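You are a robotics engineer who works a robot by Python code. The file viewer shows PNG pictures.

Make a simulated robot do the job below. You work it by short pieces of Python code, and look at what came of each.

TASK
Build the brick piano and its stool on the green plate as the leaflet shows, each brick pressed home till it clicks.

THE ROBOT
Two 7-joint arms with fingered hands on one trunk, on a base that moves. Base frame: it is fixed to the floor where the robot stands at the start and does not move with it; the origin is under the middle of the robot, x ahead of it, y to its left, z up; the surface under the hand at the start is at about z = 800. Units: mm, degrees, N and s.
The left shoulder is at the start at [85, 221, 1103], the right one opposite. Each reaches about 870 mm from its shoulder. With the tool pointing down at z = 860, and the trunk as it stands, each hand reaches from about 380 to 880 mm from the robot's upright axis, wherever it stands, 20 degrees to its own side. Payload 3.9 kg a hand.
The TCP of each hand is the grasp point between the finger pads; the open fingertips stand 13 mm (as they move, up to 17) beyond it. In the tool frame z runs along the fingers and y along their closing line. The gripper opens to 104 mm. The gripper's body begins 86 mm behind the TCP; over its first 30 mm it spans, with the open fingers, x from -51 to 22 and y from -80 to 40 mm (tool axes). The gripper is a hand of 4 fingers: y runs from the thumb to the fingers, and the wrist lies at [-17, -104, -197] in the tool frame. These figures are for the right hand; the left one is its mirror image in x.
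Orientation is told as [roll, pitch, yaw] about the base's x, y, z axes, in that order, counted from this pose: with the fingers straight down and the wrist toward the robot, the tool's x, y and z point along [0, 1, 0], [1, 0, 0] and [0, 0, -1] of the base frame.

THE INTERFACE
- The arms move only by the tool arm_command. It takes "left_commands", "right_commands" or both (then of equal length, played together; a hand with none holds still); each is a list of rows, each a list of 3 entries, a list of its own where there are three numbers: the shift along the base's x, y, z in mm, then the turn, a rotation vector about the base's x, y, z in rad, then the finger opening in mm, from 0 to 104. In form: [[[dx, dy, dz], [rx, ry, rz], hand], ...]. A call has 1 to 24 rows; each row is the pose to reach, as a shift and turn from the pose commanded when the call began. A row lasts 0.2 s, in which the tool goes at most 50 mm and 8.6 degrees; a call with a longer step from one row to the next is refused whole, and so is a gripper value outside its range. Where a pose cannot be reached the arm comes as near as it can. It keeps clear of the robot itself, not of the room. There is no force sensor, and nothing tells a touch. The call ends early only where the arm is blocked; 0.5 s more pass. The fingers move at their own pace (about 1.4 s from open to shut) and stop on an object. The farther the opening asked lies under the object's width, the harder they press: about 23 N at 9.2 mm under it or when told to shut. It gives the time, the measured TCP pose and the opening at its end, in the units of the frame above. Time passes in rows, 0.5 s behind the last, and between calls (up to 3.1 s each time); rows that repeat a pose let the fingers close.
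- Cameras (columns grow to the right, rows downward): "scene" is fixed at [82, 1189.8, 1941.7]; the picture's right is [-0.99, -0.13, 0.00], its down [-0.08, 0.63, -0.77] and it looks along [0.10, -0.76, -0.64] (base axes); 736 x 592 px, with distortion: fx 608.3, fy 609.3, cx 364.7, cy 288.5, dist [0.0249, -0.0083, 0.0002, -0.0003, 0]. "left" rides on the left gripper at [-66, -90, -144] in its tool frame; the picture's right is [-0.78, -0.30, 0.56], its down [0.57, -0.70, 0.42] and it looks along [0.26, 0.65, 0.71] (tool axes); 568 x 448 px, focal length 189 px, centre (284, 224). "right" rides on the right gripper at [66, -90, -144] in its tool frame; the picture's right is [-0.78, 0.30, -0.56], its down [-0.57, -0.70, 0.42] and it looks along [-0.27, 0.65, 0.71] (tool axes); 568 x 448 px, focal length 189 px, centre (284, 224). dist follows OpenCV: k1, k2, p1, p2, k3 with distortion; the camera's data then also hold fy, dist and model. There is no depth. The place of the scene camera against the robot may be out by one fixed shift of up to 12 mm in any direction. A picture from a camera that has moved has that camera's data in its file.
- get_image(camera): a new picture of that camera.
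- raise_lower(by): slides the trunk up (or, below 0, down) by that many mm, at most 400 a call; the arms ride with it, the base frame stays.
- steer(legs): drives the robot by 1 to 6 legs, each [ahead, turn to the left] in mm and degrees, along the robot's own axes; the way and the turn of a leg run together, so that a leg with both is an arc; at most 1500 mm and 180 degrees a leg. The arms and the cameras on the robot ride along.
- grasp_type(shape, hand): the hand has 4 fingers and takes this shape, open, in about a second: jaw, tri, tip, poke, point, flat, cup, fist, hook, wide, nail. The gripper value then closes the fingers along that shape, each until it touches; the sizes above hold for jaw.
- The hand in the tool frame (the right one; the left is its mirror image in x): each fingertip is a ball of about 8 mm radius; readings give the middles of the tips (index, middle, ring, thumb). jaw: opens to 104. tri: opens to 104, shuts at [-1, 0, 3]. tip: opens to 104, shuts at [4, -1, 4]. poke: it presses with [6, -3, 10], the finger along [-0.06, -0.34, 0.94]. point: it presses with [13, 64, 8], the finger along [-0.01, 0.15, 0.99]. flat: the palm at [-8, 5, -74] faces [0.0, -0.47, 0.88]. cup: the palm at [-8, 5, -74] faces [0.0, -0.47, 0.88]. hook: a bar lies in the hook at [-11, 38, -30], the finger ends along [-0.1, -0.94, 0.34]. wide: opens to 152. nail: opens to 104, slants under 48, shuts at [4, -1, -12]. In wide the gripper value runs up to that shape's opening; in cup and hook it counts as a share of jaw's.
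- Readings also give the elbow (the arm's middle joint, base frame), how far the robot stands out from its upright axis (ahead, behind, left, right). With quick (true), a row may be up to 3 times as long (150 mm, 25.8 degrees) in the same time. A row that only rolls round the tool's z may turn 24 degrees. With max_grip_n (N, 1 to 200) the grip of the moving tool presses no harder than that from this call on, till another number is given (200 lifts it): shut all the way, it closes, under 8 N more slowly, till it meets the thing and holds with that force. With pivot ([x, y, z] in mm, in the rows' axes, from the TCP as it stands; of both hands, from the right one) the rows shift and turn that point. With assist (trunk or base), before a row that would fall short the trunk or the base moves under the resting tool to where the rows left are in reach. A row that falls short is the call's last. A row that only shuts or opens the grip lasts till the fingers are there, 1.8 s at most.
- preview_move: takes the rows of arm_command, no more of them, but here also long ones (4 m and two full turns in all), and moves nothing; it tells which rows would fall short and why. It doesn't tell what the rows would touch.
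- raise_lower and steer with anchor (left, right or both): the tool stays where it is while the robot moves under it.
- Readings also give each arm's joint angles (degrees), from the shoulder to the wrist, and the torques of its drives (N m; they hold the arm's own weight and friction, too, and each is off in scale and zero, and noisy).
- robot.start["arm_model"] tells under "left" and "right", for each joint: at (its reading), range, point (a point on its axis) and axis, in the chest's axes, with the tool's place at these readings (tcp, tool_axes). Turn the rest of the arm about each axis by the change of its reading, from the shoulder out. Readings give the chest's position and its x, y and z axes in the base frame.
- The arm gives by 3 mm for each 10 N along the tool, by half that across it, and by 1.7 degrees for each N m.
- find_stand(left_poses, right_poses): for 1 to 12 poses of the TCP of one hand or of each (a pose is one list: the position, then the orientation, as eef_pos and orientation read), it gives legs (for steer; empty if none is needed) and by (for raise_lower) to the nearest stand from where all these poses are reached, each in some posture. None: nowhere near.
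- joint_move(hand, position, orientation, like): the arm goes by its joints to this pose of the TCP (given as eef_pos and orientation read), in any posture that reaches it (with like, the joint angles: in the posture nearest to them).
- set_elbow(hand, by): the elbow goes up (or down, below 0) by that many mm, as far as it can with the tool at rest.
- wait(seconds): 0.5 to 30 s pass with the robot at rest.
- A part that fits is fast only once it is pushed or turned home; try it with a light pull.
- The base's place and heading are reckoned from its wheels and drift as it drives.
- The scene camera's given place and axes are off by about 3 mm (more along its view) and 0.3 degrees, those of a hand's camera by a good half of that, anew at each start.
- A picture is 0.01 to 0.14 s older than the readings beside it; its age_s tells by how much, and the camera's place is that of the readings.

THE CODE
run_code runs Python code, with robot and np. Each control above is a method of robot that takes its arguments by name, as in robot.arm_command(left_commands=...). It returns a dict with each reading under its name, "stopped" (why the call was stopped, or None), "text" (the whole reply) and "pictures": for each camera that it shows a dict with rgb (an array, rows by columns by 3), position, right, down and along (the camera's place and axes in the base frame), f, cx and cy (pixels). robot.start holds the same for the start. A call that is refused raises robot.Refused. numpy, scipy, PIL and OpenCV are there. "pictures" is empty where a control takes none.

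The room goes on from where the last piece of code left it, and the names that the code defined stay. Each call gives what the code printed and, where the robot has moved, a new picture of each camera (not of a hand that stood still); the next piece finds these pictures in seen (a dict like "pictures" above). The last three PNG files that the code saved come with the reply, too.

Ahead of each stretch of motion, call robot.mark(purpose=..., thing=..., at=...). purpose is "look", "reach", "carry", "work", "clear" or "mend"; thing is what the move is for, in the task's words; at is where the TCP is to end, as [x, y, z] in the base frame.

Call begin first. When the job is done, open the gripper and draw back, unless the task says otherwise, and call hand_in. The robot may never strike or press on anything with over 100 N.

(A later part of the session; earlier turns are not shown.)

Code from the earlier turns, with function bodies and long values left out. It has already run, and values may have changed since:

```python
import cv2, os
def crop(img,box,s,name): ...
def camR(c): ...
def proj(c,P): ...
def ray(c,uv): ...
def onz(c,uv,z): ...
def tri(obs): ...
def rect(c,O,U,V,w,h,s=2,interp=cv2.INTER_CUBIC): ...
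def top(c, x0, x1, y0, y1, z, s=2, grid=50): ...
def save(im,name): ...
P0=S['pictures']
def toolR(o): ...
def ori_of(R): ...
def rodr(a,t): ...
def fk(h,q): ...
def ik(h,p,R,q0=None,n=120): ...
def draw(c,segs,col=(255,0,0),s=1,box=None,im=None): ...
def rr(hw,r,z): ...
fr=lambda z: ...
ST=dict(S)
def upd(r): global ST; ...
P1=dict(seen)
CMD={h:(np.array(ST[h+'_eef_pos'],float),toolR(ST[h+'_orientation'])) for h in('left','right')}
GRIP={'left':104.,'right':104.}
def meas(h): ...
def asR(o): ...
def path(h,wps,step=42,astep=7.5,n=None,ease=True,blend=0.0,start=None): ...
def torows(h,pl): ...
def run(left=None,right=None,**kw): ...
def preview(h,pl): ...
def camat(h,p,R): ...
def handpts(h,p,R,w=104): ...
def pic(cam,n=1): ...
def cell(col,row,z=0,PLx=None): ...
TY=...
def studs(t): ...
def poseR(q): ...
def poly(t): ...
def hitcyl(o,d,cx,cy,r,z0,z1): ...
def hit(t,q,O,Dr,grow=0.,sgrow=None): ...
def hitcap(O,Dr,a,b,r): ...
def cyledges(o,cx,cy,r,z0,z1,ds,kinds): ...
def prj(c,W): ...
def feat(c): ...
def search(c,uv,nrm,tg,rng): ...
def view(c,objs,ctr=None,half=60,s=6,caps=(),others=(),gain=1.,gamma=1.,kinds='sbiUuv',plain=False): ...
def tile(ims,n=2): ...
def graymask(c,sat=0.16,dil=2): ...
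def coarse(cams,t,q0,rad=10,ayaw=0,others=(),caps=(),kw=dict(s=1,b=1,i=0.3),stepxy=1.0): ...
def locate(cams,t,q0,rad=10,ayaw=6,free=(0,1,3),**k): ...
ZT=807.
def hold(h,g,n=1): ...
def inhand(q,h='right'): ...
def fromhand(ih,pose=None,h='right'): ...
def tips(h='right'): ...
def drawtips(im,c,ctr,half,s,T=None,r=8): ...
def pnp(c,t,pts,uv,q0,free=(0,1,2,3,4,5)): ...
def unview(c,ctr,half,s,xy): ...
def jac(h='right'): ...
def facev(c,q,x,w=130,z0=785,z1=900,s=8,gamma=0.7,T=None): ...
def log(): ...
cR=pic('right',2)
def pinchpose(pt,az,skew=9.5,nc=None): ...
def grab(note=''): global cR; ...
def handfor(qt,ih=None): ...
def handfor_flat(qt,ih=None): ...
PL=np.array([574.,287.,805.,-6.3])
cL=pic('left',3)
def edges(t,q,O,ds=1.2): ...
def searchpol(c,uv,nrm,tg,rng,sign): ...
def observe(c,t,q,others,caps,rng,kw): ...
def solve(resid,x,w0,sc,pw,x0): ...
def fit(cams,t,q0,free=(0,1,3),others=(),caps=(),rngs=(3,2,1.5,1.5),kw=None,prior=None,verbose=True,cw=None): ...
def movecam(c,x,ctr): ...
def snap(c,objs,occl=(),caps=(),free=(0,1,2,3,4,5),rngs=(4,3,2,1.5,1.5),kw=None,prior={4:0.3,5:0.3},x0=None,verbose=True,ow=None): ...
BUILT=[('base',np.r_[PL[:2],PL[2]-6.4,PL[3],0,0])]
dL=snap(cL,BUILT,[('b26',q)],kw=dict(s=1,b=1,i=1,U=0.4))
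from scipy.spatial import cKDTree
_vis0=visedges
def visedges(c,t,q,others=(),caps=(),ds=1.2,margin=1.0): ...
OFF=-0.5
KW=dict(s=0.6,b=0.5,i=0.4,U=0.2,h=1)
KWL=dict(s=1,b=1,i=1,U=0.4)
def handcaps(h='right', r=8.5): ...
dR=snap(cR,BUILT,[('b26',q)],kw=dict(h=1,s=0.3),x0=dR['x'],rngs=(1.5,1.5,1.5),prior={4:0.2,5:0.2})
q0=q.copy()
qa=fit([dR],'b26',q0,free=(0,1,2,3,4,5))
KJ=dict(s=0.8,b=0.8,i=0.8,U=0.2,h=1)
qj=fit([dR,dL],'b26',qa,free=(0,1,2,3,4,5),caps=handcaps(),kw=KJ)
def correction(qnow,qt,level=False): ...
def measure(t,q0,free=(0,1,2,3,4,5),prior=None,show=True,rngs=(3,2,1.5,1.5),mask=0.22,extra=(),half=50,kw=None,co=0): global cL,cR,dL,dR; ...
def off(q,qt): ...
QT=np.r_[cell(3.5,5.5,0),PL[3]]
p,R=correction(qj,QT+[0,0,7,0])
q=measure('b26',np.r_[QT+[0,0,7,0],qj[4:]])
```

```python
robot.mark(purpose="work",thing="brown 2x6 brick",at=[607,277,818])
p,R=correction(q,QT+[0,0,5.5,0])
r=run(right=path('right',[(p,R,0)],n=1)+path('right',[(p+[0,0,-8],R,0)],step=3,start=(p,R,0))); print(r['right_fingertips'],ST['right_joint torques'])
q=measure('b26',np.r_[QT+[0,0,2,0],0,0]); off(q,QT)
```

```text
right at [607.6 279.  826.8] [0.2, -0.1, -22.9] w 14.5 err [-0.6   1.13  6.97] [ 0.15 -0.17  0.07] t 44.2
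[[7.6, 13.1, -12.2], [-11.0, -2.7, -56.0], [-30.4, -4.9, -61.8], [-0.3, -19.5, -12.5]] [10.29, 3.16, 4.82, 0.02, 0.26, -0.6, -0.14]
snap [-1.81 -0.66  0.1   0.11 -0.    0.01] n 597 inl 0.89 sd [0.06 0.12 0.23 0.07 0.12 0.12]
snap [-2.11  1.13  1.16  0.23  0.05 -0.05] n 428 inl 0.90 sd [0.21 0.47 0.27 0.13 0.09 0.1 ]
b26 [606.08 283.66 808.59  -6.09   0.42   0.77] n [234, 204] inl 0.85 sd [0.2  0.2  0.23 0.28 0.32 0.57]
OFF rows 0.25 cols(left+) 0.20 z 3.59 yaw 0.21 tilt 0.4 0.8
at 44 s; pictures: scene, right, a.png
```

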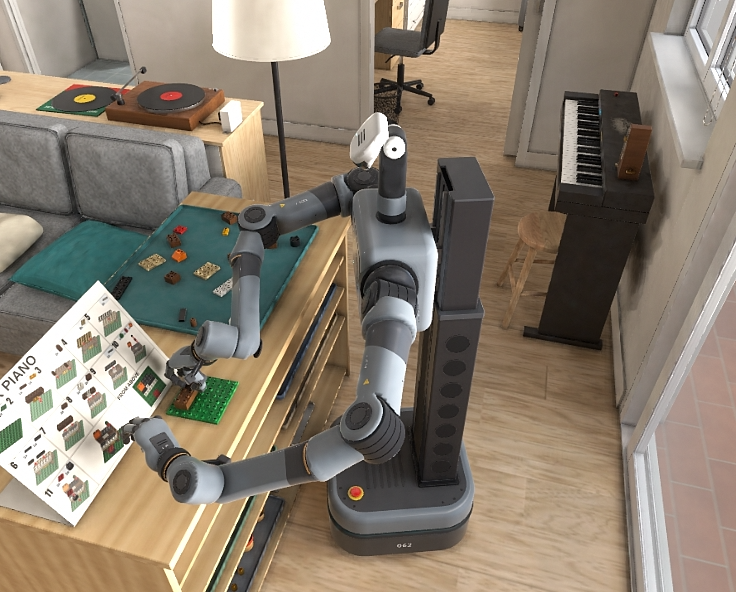

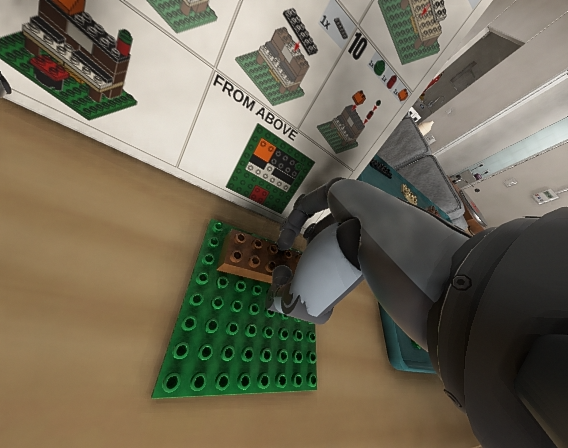

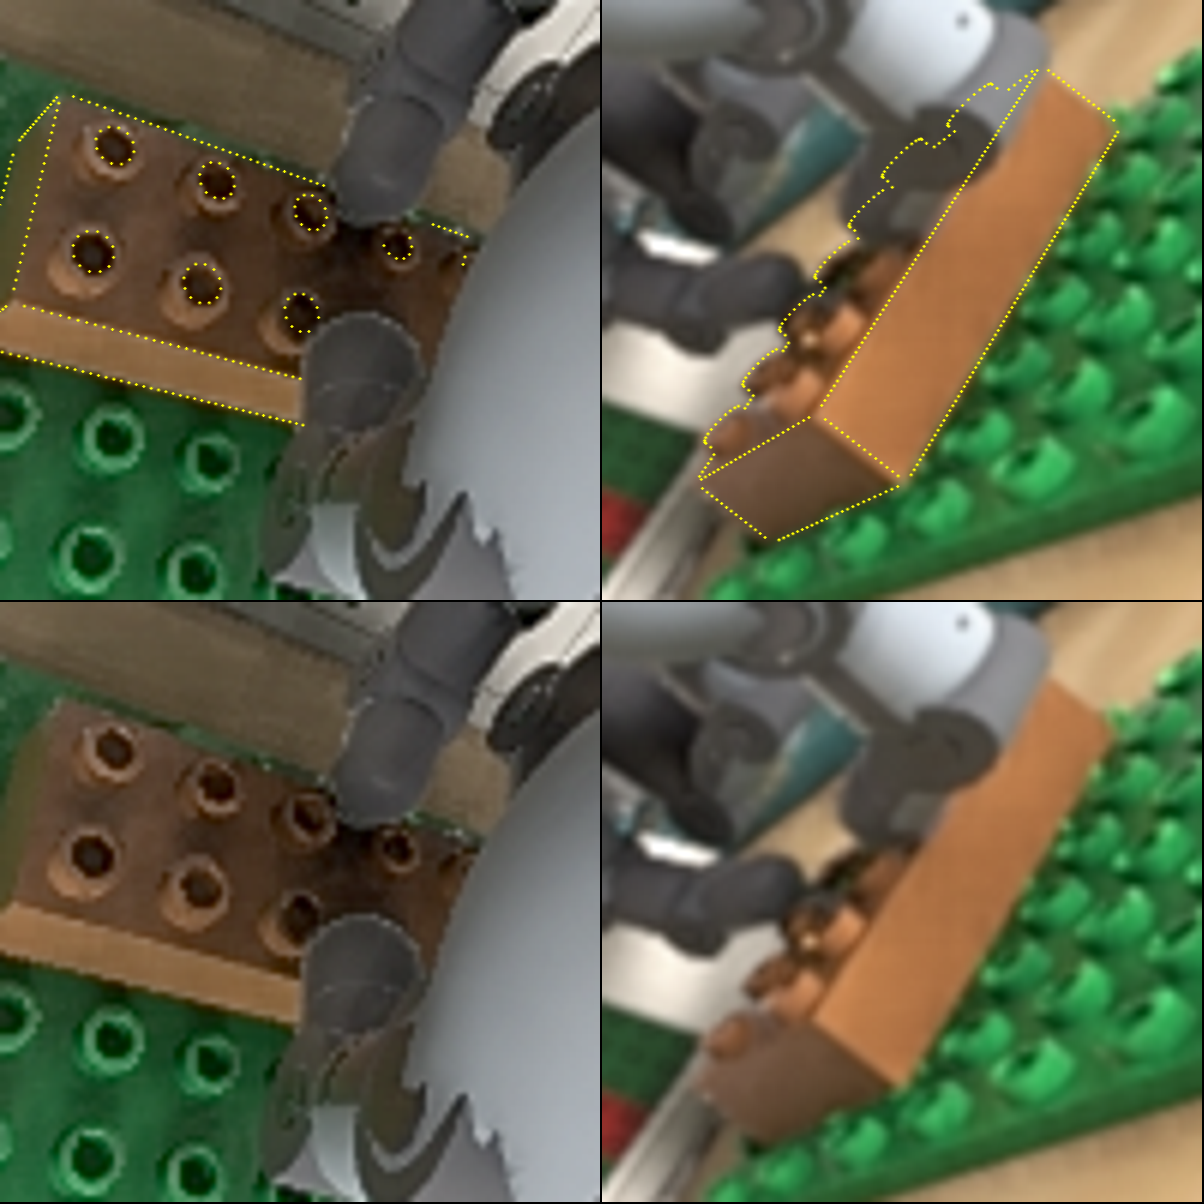

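```python
LOG=[]
def push(d,step=2.5,g=None):
    p,R=CMD['right']; r=run(right=path('right',[(p+[0,0,-d],R,g)],step=step,ease=False)); print(r['right_fingertips'],ST['right_joint torques'],jac()[:,2]); LOG.append(dict(ST)); return r
print(jac()[:,2])
push(7)
q=measure('b26',np.r_[QT+[0,0,2,0],0,0]); off(q,QT)
```

```text
[ 0.45  0.11  0.28 -0.02 -0.14 -0.05  0.01]
right at [605.8 279.8 824.5] [0.6, -0.4, -23.1] w 16.7 err [-2.4   1.93 11.67] [ 0.4  -0.6  -0.13] t 45.3
[[7.6, 13.1, -12.2], [-11.0, -2.7, -56.0], [-30.4, -4.9, -61.8], [-0.3, -19.5, -12.5]] [7.21, 1.62, 2.56, -0.76, 1.33, 0.17, -0.27] [ 0.45  0.11  0.28 -0.03 -0.14 -0.05  0.01]
snap [-2.65 -0.1  -0.69 -0.06  0.01  0.01] n 582 inl 0.90 sd [0.06 0.12 0.23 0.07 0.12 0.12]
snap [-2.79  0.66  1.2   0.17  0.1  -0.11] n 441 inl 0.89 sd [0.22 0.48 0.28 0.13 0.09 0.11]
b26 [605.89 283.67 808.55  -6.16   0.23   0.44] n [236, 192] inl 0.75 sd [0.23 0.22 0.25 0.33 0.34 0.62]
OFF rows 0.06 cols(left+) 0.19 z 3.55 yaw 0.14 tilt 0.2 0.4
at 45 s; pictures: scene, a.png
```

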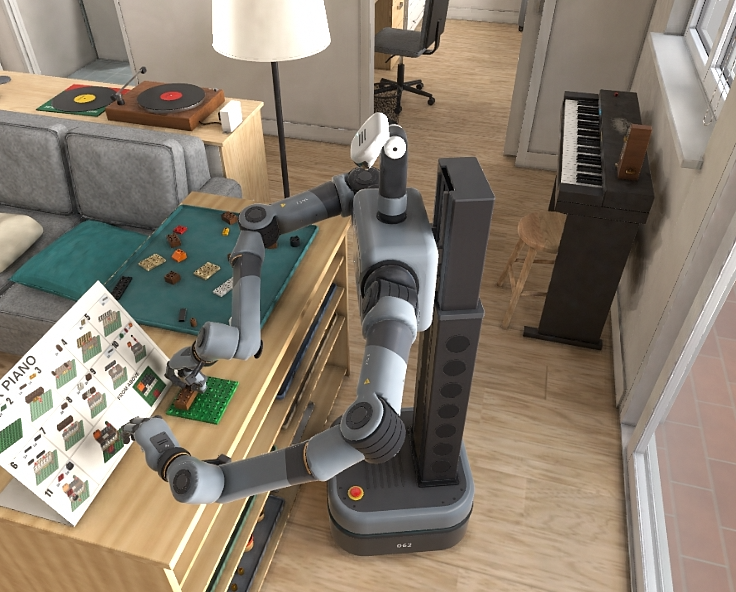

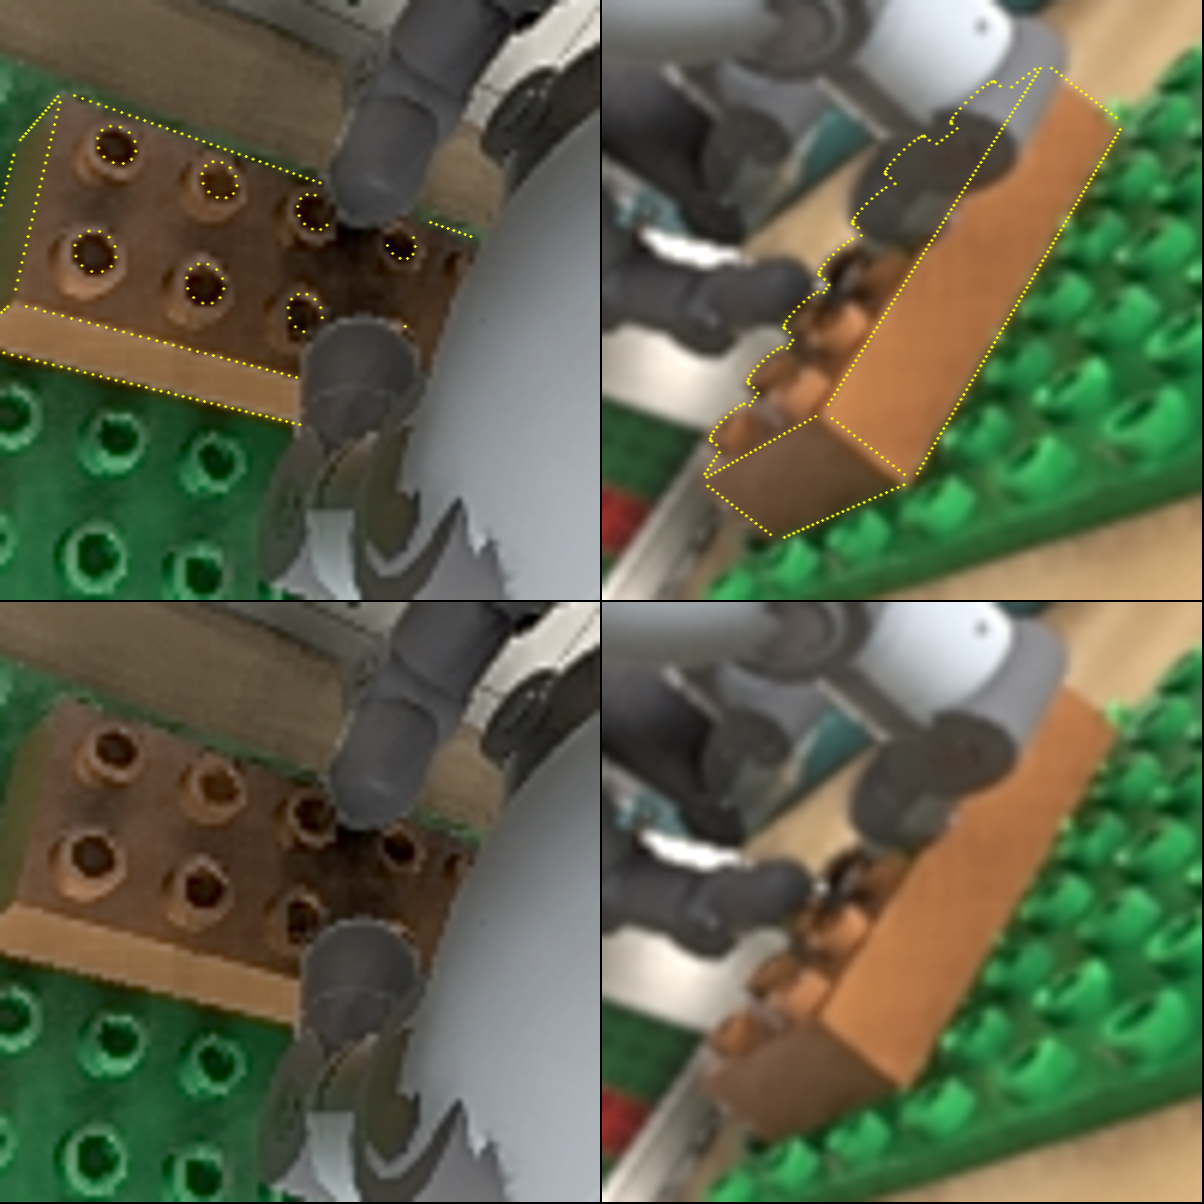

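```python
push(9)
q=measure('b26',np.r_[QT+[0,0,2,0],0,0]); off(q,QT); print(ST['chest position'],ST['chest axes'],ST['left_eef_pos'])
```

```text
right at [606.1 279.6 820.5] [0.9, -0.5, -23.1] w 18.3 err [-2.1   1.73 16.67] [ 0.63 -0.81 -0.12] t 46.5
[[8.2, 14.0, -13.0], [-11.0, -2.7, -56.0], [-30.4, -4.9, -61.8], [0.2, -18.5, -14.3]] [2.33, 1.11, -1.12, -0.39, 3.04, 0.78, -0.45] [ 0.45  0.11  0.28 -0.03 -0.15 -0.05  0.01]
snap [-0.81 -0.68 -0.04  0.15 -0.01  0.01] n 579 inl 0.90 sd [0.06 0.12 0.22 0.07 0.11 0.12]
snap [-2.4   0.63  1.6   0.1   0.11 -0.06] n 450 inl 0.89 sd [0.21 0.46 0.27 0.12 0.09 0.1 ]
b26 [605.95 283.48 805.47  -6.46  -0.21   0.21] n [238, 123] inl 0.86 sd [0.23 0.22 0.34 0.32 0.45 0.57]
OFF rows 0.15 cols(left+) 0.01 z 0.47 yaw -0.16 tilt -0.2 0.2
[108.0, 10.3, 1100.7] [[0.9788, 0.2046, 0.0035], [-0.2046, 0.9788, 0.0005], [-0.0033, -0.0012, 1.0]] [631.7, 466.9, 872.5]
at 46 s; pictures: scene, right, a.png
```

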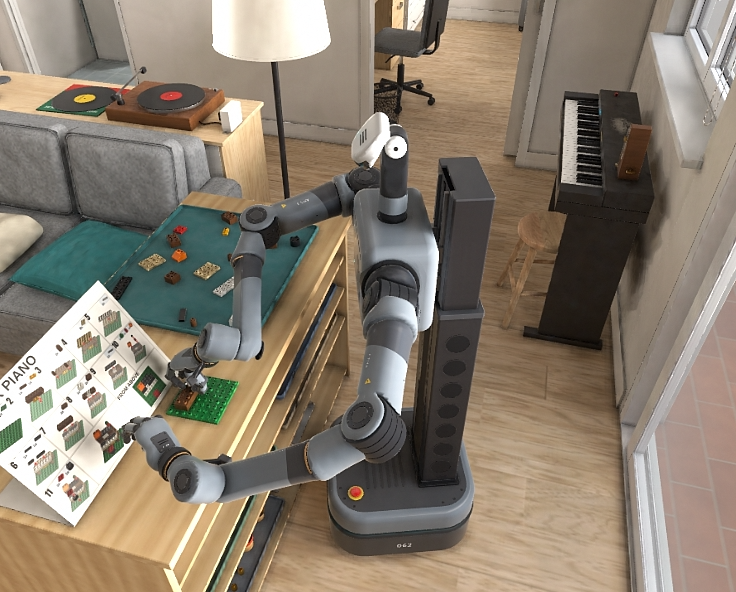

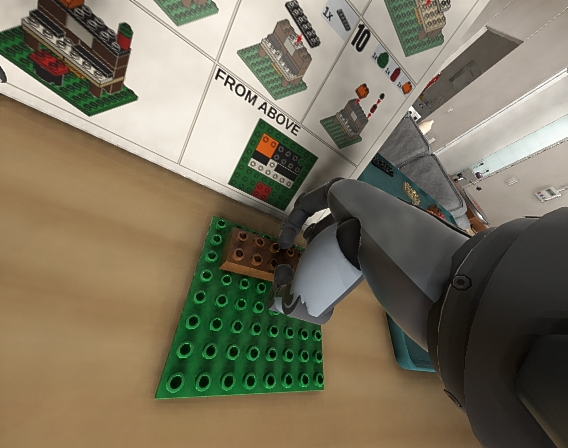

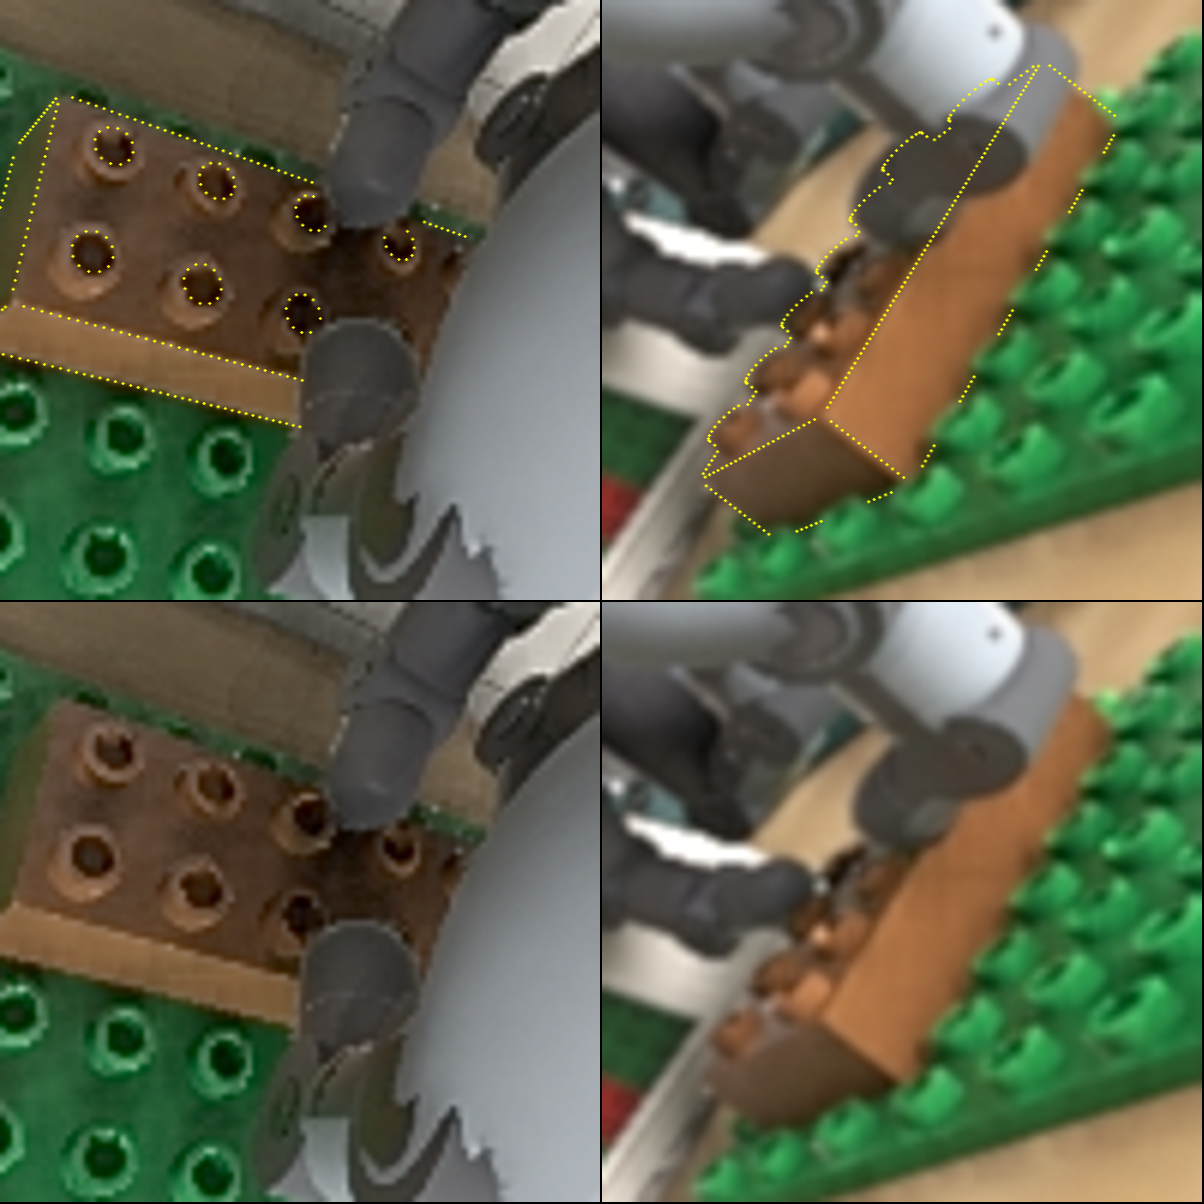

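```python
BUILT.append(('b26',np.r_[QT,0,0]))
p,R=meas('right')
def upright(c,ctr,w=130,h=90,s=9,gamma=0.7,grid=True):
    ctr=np.array(ctr,float); d=ctr-c['position']; d/=np.linalg.norm(d); U=np.cross(d,[0,0,1]); U/=np.linalg.norm(U); V=np.cross(d,U)
    c2=dict(c); c2['cx']=c['cx']+OFF; c2['cy']=c['cy']+OFF
    O=ctr-U*w/2-V*h/2
    im=rect(c2,O,U,V,w,h,s,cv2.INTER_CUBIC); im=((im/255.)**gamma*255).astype(np.uint8)
    upright.back=lambda xy:prj(c,O+U*xy[0]/s+V*xy[1]/s)-OFF
    def fw(P):
        e=np.array(P)-c['position']; X=c['position']+e*((ctr-c['position'])@d)/(e@d)-O; return np.array([X@U*s,X@V*s])
    upright.fw=fw
    return im
ctr=p+[0,4,25]
im=upright(dL,ctr,gamma=0.6); bL=upright.back
for t in tips()[[0,3]]: cv2.circle(im,tuple(upright.fw(t).round().astype(int)),72,(255,0,0),1,cv2.LINE_AA)
save(im,'a.png')
im=view(dR,[],ctr=(290,260),half=(50,65),s=9,gamma=0.55); save(im,'b.png')
```

```text
at 46 s; pictures: a.png, b.png
```

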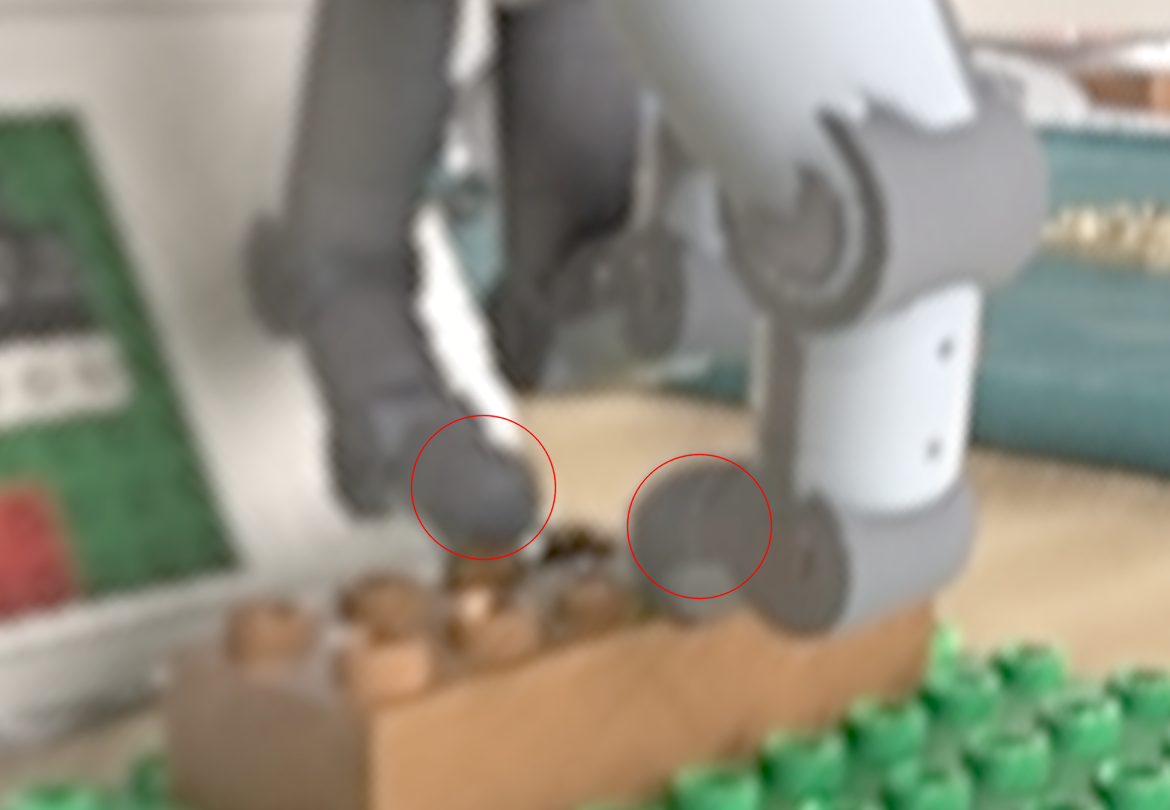

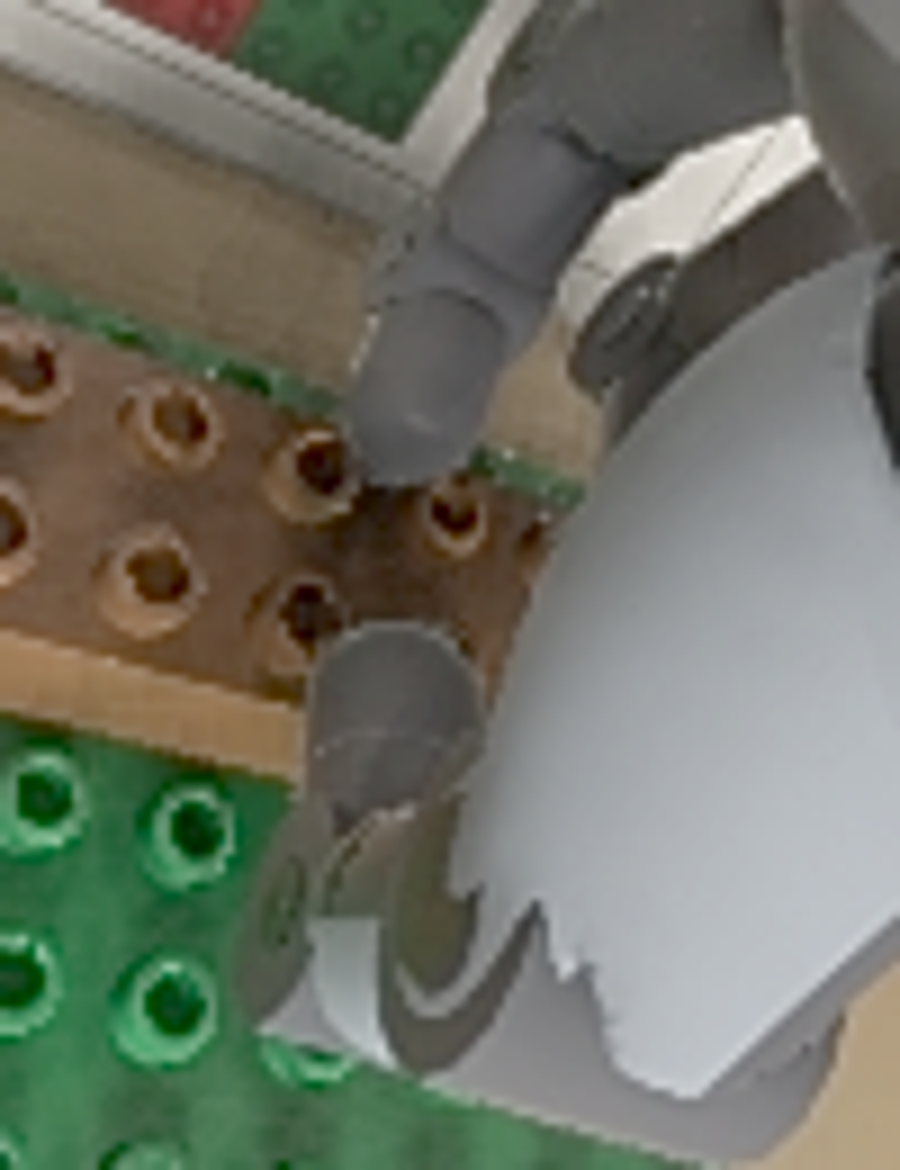

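```python
def tR(xy): return np.array([240,195])+(np.array(xy)+0.5)/9-0.5-OFF
for nm,a,b in [('thumbIP+x',(805,565),(278,895)),('indexDIP+x',(355,465),(392,255)),('thumbMP+x',(795,225),(430,915)),('midPIP?',(520,325),(630,320))]:
    X,e=tri([(dL,bL(a)),(dR,tR(b))]); print(nm,R.T@(X-p),np.abs(e).max())
robot.mark(purpose="clear",thing="brown 2x6 brick",at=[600,270,870])
p,R=CMD['right']
pl=path('right',[(p+[0,0,18],R,0)],step=9,ease=False)
pl+=[(pl[-1][0],R,30)]
pl+=path('right',[(p+[0,0,45],R,30)],step=14,start=(pl[-1][0],R,30))
r=run(right=pl); print(r['right_fingertips'],ST['right_joint torques'])
BUILT.pop()
q=measure('b26',np.r_[QT,0,0],free=(0,1,2,3,4,5)); off(q,QT)
BUILT.append(('b26',np.r_[QT,0,0]))
save(upright(dL,cell(3.5,5.5,25),w=150,h=110,s=8),'b.png')
```

```text
thumbIP+x [  4.13 -39.86 -15.21] 1.8063975018707765
indexDIP+x [ 18.02  26.9  -14.11] 0.19360654992419768
thumbMP+x [ 11.8  -49.35 -50.51] 0.4499484247429564
midPIP? [ -2.93  24.73 -29.8 ] 0.009611964701662146
right at [607.1 277.5 849.2] [0.0, 0.0, -22.9] w 29.6 err [-1.1  -0.37  0.37] [0.   0.   0.07] t 49.2
[[9.1, 22.2, -10.6], [-10.5, -2.4, -46.0], [-30.3, -7.0, -53.6], [0.6, -23.9, -13.4]] [15.81, 3.68, 9.17, 0.21, -1.32, -0.53, -0.03]
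snap [-0.86 -0.5   0.65 -0.19 -0.01  0.03] n 691 inl 0.90 sd [0.06 0.12 0.25 0.08 0.12 0.12]
snap [-0.22  1.81  0.45 -0.26  0.1  -0.  ] n 430 inl 0.92 sd [0.22 0.48 0.27 0.13 0.09 0.1 ]
b26 [605.85 283.64 805.66  -6.36   0.16   0.63] n [315, 166] inl 0.86 sd [0.16 0.2  0.23 0.24 0.3  0.54]
OFF rows 0.02 cols(left+) 0.16 z 0.66 yaw -0.06 tilt 0.2 0.6
at 49 s; pictures: scene, right, a.png, b.png
```

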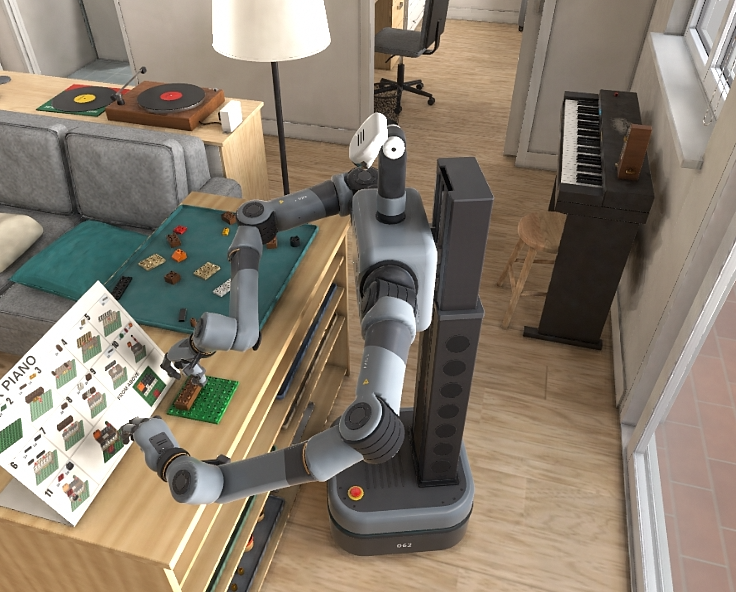

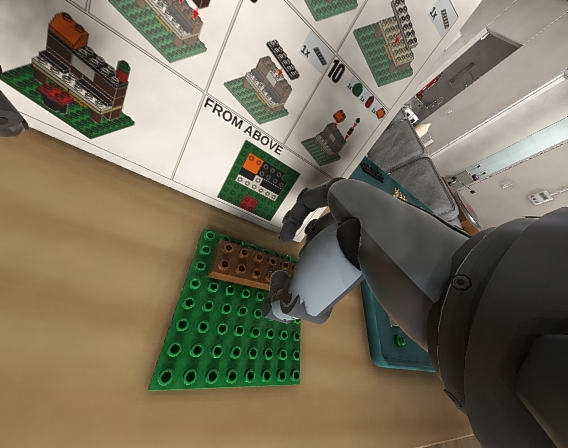

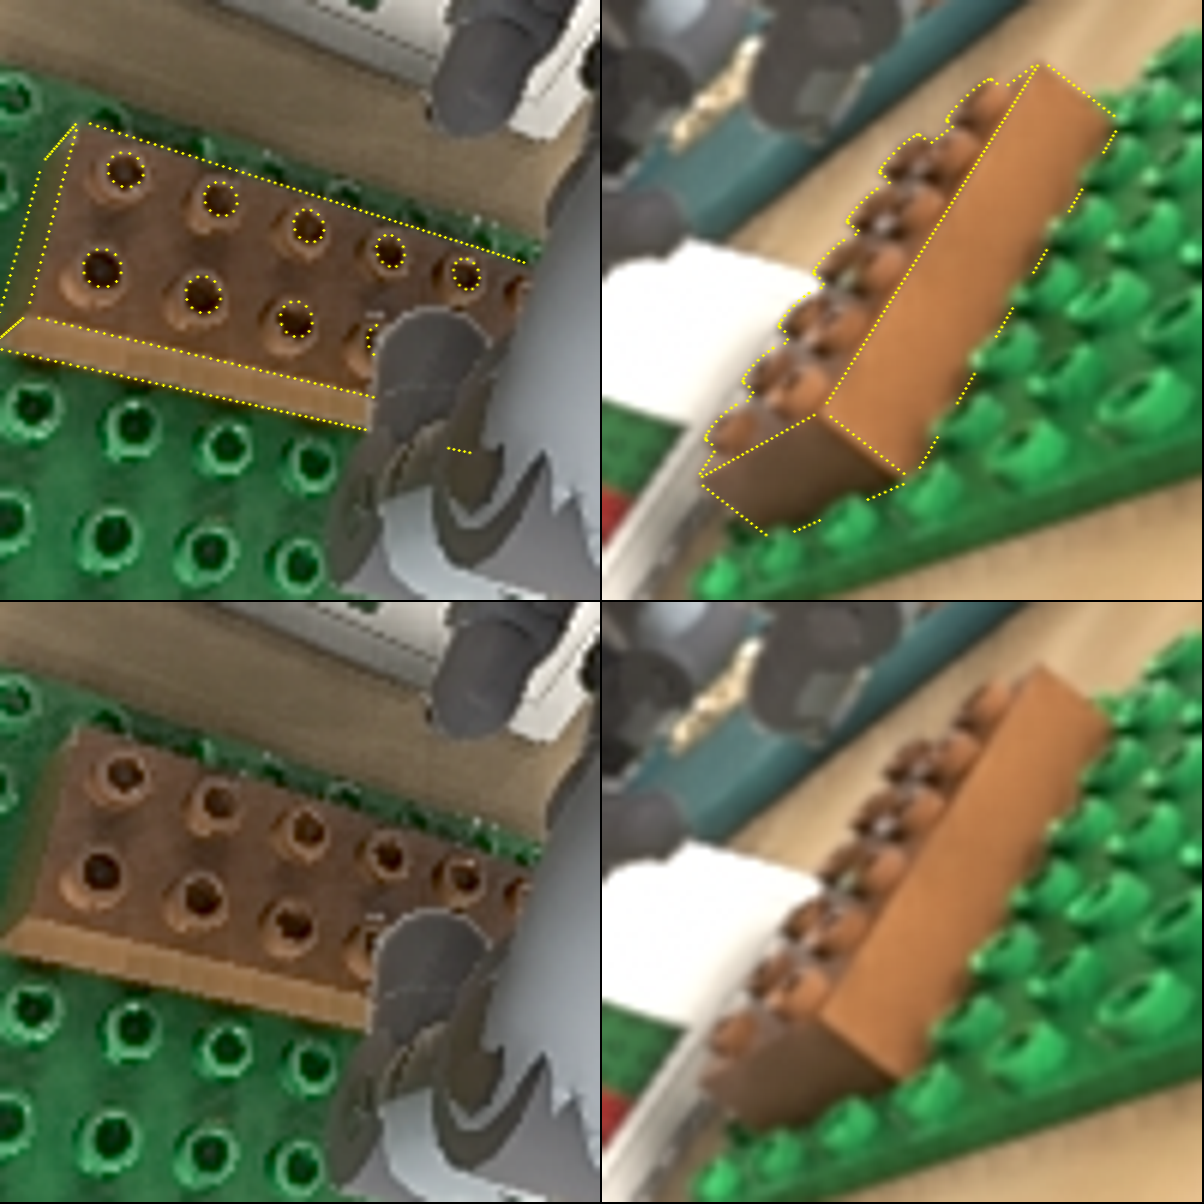

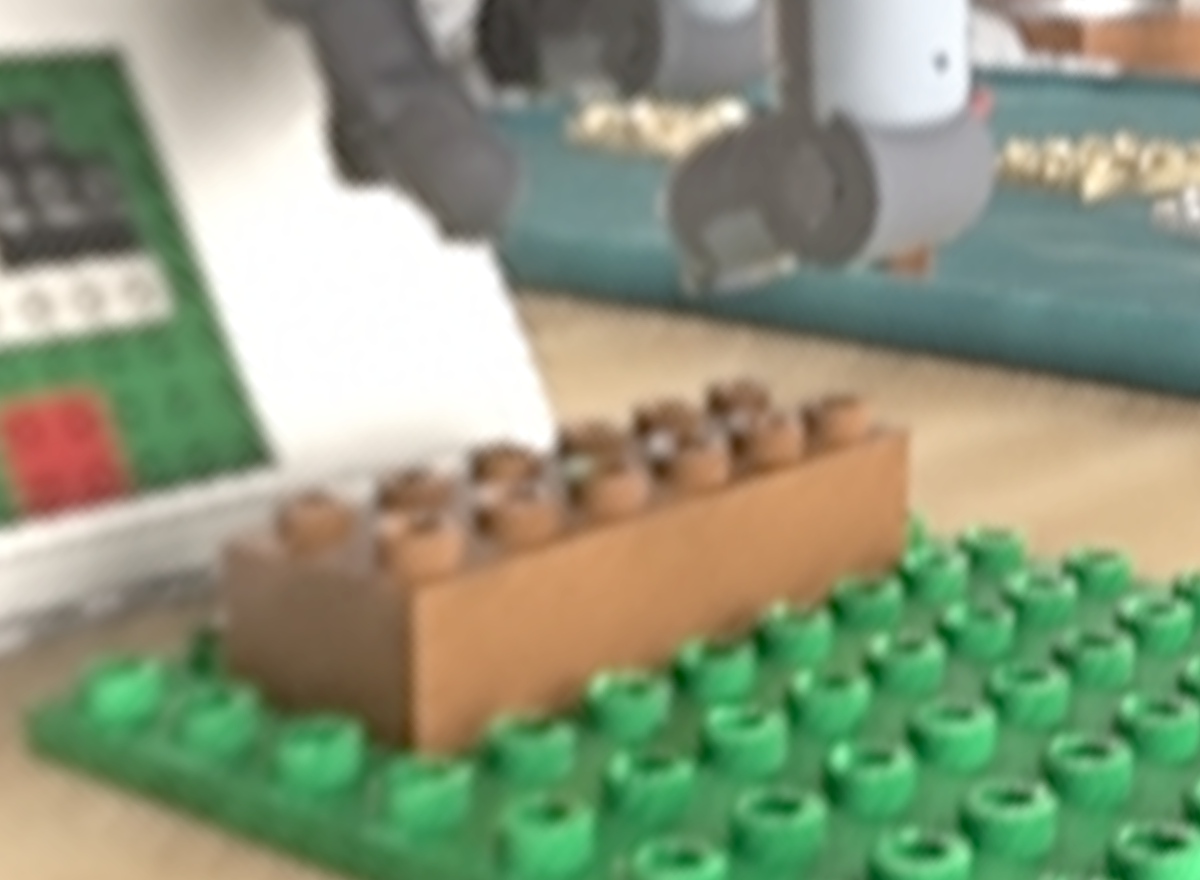

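```python
c1=P1['right']; c1['mask']=None
TR={'yel':('p12',[725,-378,ZT,5]),'b23a':('b23',[730,-445,ZT,55]),'b23b':('b23',[872,-297,ZT,50]),'legA':('r11',[675,53,ZT,0]),'legB':('r11',[663,-238,ZT,0]),
'tanA':('p43',[719,-175,ZT,65]),'tanB':('p43',[893,-194,ZT,53]),'w26':('p26',[632,-115,ZT,-28]),'t12':('t12',[580,-55,ZT,50]),'t13':('t13',[721,22,ZT,12]),
'b22a':('b22',[804,-124,ZT,-23]),'b22b':('b22',[558,-323,ZT,12]),'w22':('b22',[566,33,ZT,-3]),'k26':('p26',[938,-69,ZT,0]),'ora':('s22',[823,-230,ZT,-123]),
'red1':('r11',[562,-366,ZT,0]),'grn':('rp11',[531,45,ZT,0]),'k22':('r22',[490,-340,ZT,0]),'red':('p22',[872,-365,ZT,-12])}
c0=P0['right']; c0['mask']=None
POS={}
ims=[]
for k,(t,q) in TR.items():
    cc=c0 if k in('k22','red','b23b','grn') else c1
    print(k,end=' '); POS[k]=locate([cc],t,q,rad=8,ayaw=10,kw=dict(s=1,b=0.7,i=0.4,U=0.3,h=0.3))
    ims.append(view(cc,[(t,POS[k])],half=28,s=5,gamma=0.7,kinds='sbih'))
save(tile(ims,5),'a.png')
```

```text
yel p12 [ 720.96 -379.25  807.      3.96    0.      0.  ] n [91] inl 1.00 sd [0.55 1.02 3.32]
b23a b23 [ 728.66 -449.88  807.     53.24    0.      0.  ] n [237] inl 0.94 sd [0.55 0.58 1.75]
b23b b23 [ 869.82 -299.62  807.     40.35    0.      0.  ] n [137] inl 0.87 sd [1.34 0.98 3.92]
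legA r11 [678.71  53.92 807.     0.     0.     0.  ] n [87] inl 0.87 sd [0.48 0.57]
legB r11 [ 663.69 -238.6   807.      0.      0.      0.  ] n [85] inl 0.94 sd [0.64 0.68]
tanA p43 [ 717.04 -175.18  807.     64.82    0.      0.  ] n [321] inl 0.92 sd [0.35 0.34 0.9 ]
tanB p43 [ 893.87 -195.94  807.     56.38    0.      0.  ] n [158] inl 0.89 sd [0.75 0.7  1.97]
w26 p26 [ 632.21 -117.25  807.    -28.01    0.      0.  ] n [352] inl 0.95 sd [0.21 0.27 0.39]
t12 t12 [579.13 -55.98 807.    48.13   0.     0.  ] n [73] inl 0.86 sd [0.4  0.4  2.55]
t13 t13 [721.15  21.12 807.    11.95   0.     0.  ] n [102] inl 0.83 sd [0.49 0.65 1.83]
b22a b22 [ 801.85 -123.92  807.    -25.15    0.      0.  ] n [147] inl 0.93 sd [0.85 0.64 3.46]
b22b b22 [ 555.76 -327.45  807.     12.94    0.      0.  ] n [138] inl 0.96 sd [0.44 0.41 2.  ]
w22 b22 [564.8   31.23 807.    -6.49   0.     0.  ] n [194] inl 0.99 sd [0.17 0.24 0.91]
k26 p26 [936.14 -69.02 807.     1.5    0.     0.  ] n [167] inl 0.92 sd [0.7  0.74 1.48]
ora s22 [ 822.13 -228.98  807.   -124.15    0.      0.  ] n [143] inl 0.96 sd [0.8  0.75 3.25]
red1 r11 [ 560.89 -374.23  807.      0.      0.      0.  ] n [44] inl 0.90 sd [0.46 0.8 ]
grn rp11 [532.83  46.16 807.     0.     0.     0.  ] n [55] inl 0.85 sd [0.45 0.65]
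k22 r22 [ 489.57 -341.24  807.     -2.29    0.      0.  ] n [93] inl 0.86 sd [ 0.62  0.58 10.86]
red p22 [ 873.98 -366.69  807.    -17.7     0.      0.  ] n [80] inl 0.92 sd [2.04 1.35 6.47]
at 49 s; pictures: a.png
```

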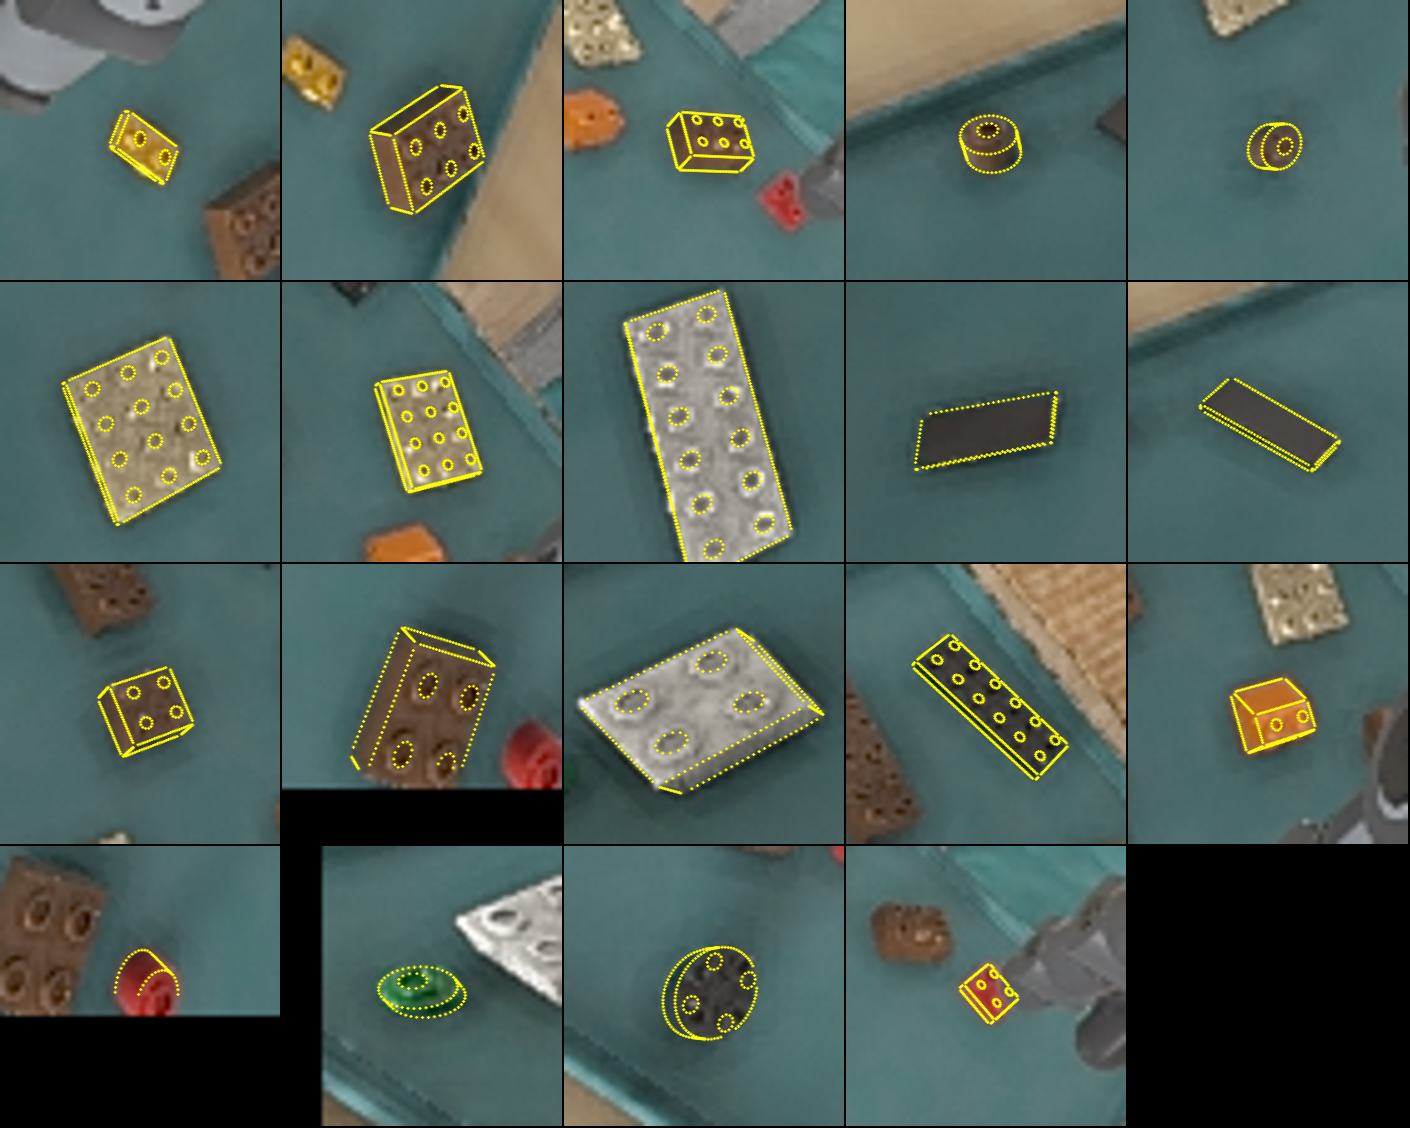

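```python
def go(wps,step=45,blend=0.8,check=True,**k):
    pl=path('right',wps,step=step,blend=blend,astep=7.6)
    if check:
        pp=pl if len(pl)<=24 else [pl[int(round(i))] for i in np.linspace(0,len(pl)-1,24)]
        t=robot.preview_move(right_commands=torows('right',pp))['text']
        if not t.startswith('every row'): print('NOT RUN',t); return None
    r=run(right=pl,**k); print(r['right_fingertips'],ST['right_joint angles']); return r
TC=np.array([4.,-0.5,3.])
q=POS['yel']
p,R=pinchpose([q[0],q[1],868],q[3]+90,17,TC); print(p,ori_of(R))
robot.mark(purpose="reach",thing="yellow 1x2 plate",at=[round(p[0]),round(p[1]),826])
r=go([([600,200,872],-14,30),([690,-250,885],60,30),(p,R,30)])
if r:
    r=upd(robot.grasp_type(shape='tip',hand='right')); GRIP['right']=104; print(r['right_fingertips'])
    grab(); q=locate([cR],'p12',q,rad=8,ayaw=6); q2=locate([cR],'b23',POS['b23a'],rad=5,ayaw=4)
    save(view(cR,[('p12',q)],half=(60,50),s=8,gamma=0.7,kinds='sbih'),'a.png')
```

```text
[ 724.97 -379.67  871.  ] [ 0.    0.   76.96]
right at [ 724.2 -381.6  870.7] [-0.2, -0.5, 77.3] w 29.8 err [-0.77 -1.93 -0.3 ] [ 0.44 -0.31  0.34] t 53.0
[[9.1, 22.2, -10.6], [-10.5, -2.4, -46.0], [-30.3, -7.0, -53.6], [0.6, -23.9, -13.4]] [77.9, 94.9, -93.0, 73.9, 147.5, -69.6, -85.1]
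[[11.5, 58.1, 3.6], [-10.5, -2.4, -46.0], [-30.3, -7.0, -53.6], [0.5, -58.6, 1.8]]
p12 [ 722.46 -381.7   807.      4.63    0.      0.  ] n [96] inl 0.82 sd [0.3  0.32 2.05]
b23 [ 730.26 -452.43  807.     53.43    0.      0.  ] n [225] inl 0.97 sd [0.16 0.13 0.53]
at 54 s; pictures: scene, right, a.png
```

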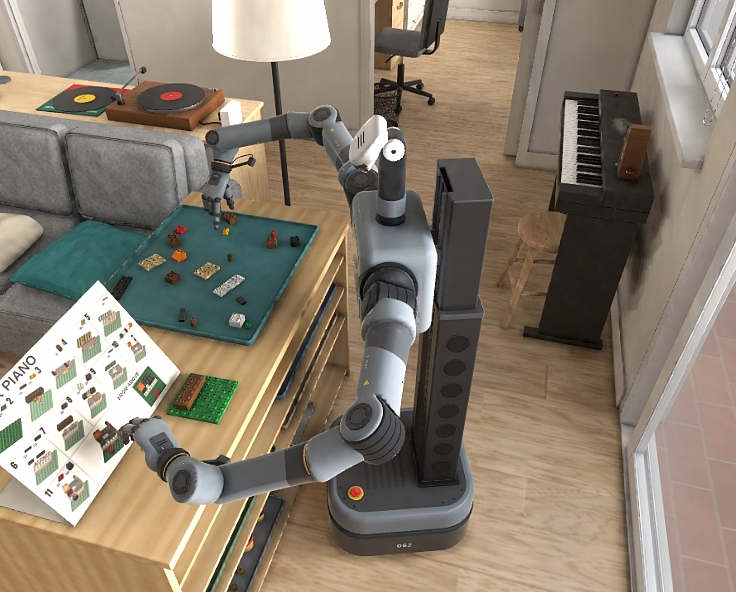

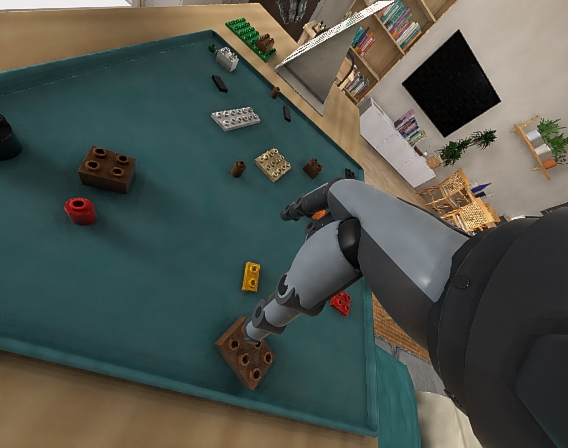

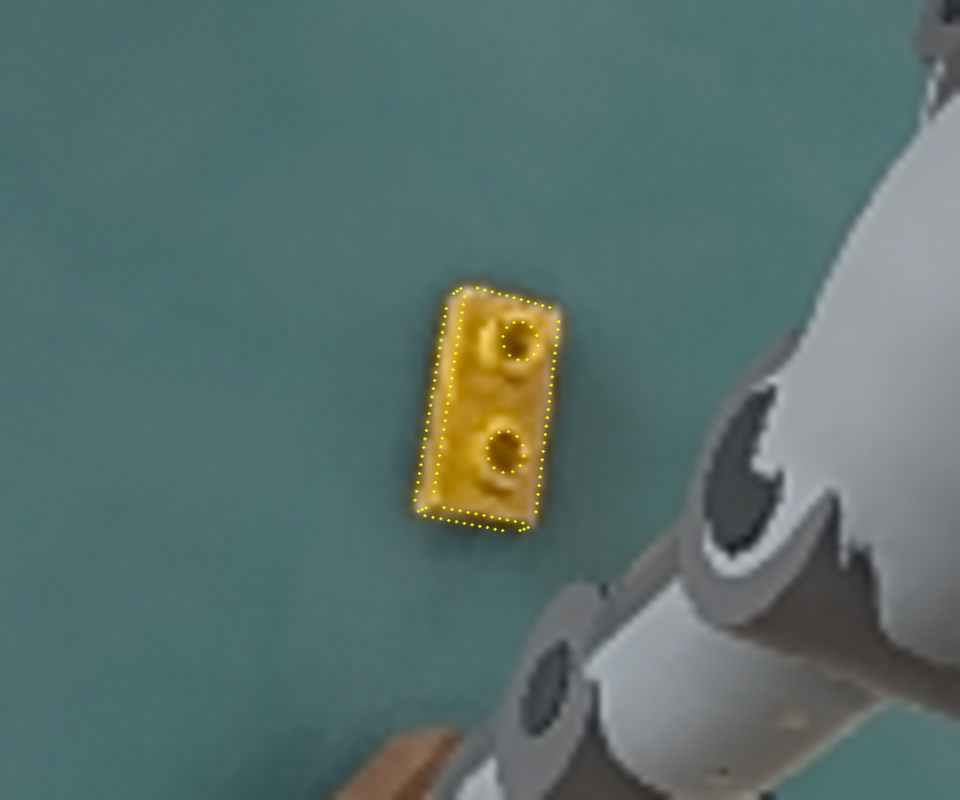

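```python
TC=np.array([5.,-0.5,3.])
p,R=pinchpose([q[0],q[1],824],q[3]+90,16,TC); p=p+[0.5,1,0]
pl=[(CMD['right'][0],R,24)]*0+path('right',[(p+[0,0,32],R,24)],n=2)+[(p+[0,0,26],R,24),(p+[0,0,20],R,24),(p+[0,0,14],R,24),(p+[0,0,7],R,24),(p+[0,0,2],R,24),(p,R,24)]
pl[0]=(pl[0][0],pl[0][1],24)
r=run(right=pl); print(r['right_fingertips'],ST['right_joint torques'])
grab(); q=locate([cR],'p12',q,rad=4,ayaw=4); print((tips()-q[:3])@poseR(q))
ctr=q[:3]+[0,0,8]
save(drawtips(view(cR,[('p12',q)],ctr=ctr,half=(50,55),s=10,gamma=0.6,kinds='sbih'),cR,ctr,(50,55),10),'a.png')
```

```text
right at [ 728.1 -382.2  827.7] [-0.2, -0.1, 78.4] w 24.6 err [ 0.14 -1.01  0.7 ] [ 0.06 -0.22 -0.23] t 56.0
[[8.0, 19.0, 4.4], [-10.5, -2.4, -46.0], [-30.3, -7.0, -53.6], [1.0, -21.9, 3.2]] [12.73, 7.48, 8.17, -2.68, 0.0, -0.09, 0.09]
p12 [ 721.18 -381.16  807.      5.23    0.      0.  ] n [89] inl 0.72 sd [0.3  0.37 2.16]
[[  4.66  18.84  16.31]
 [ 15.98  -7.04  66.73]
 [ 33.57 -17.18  74.39]
 [ -0.48 -22.34  17.46]]
at 56 s; pictures: scene, right, a.png
```

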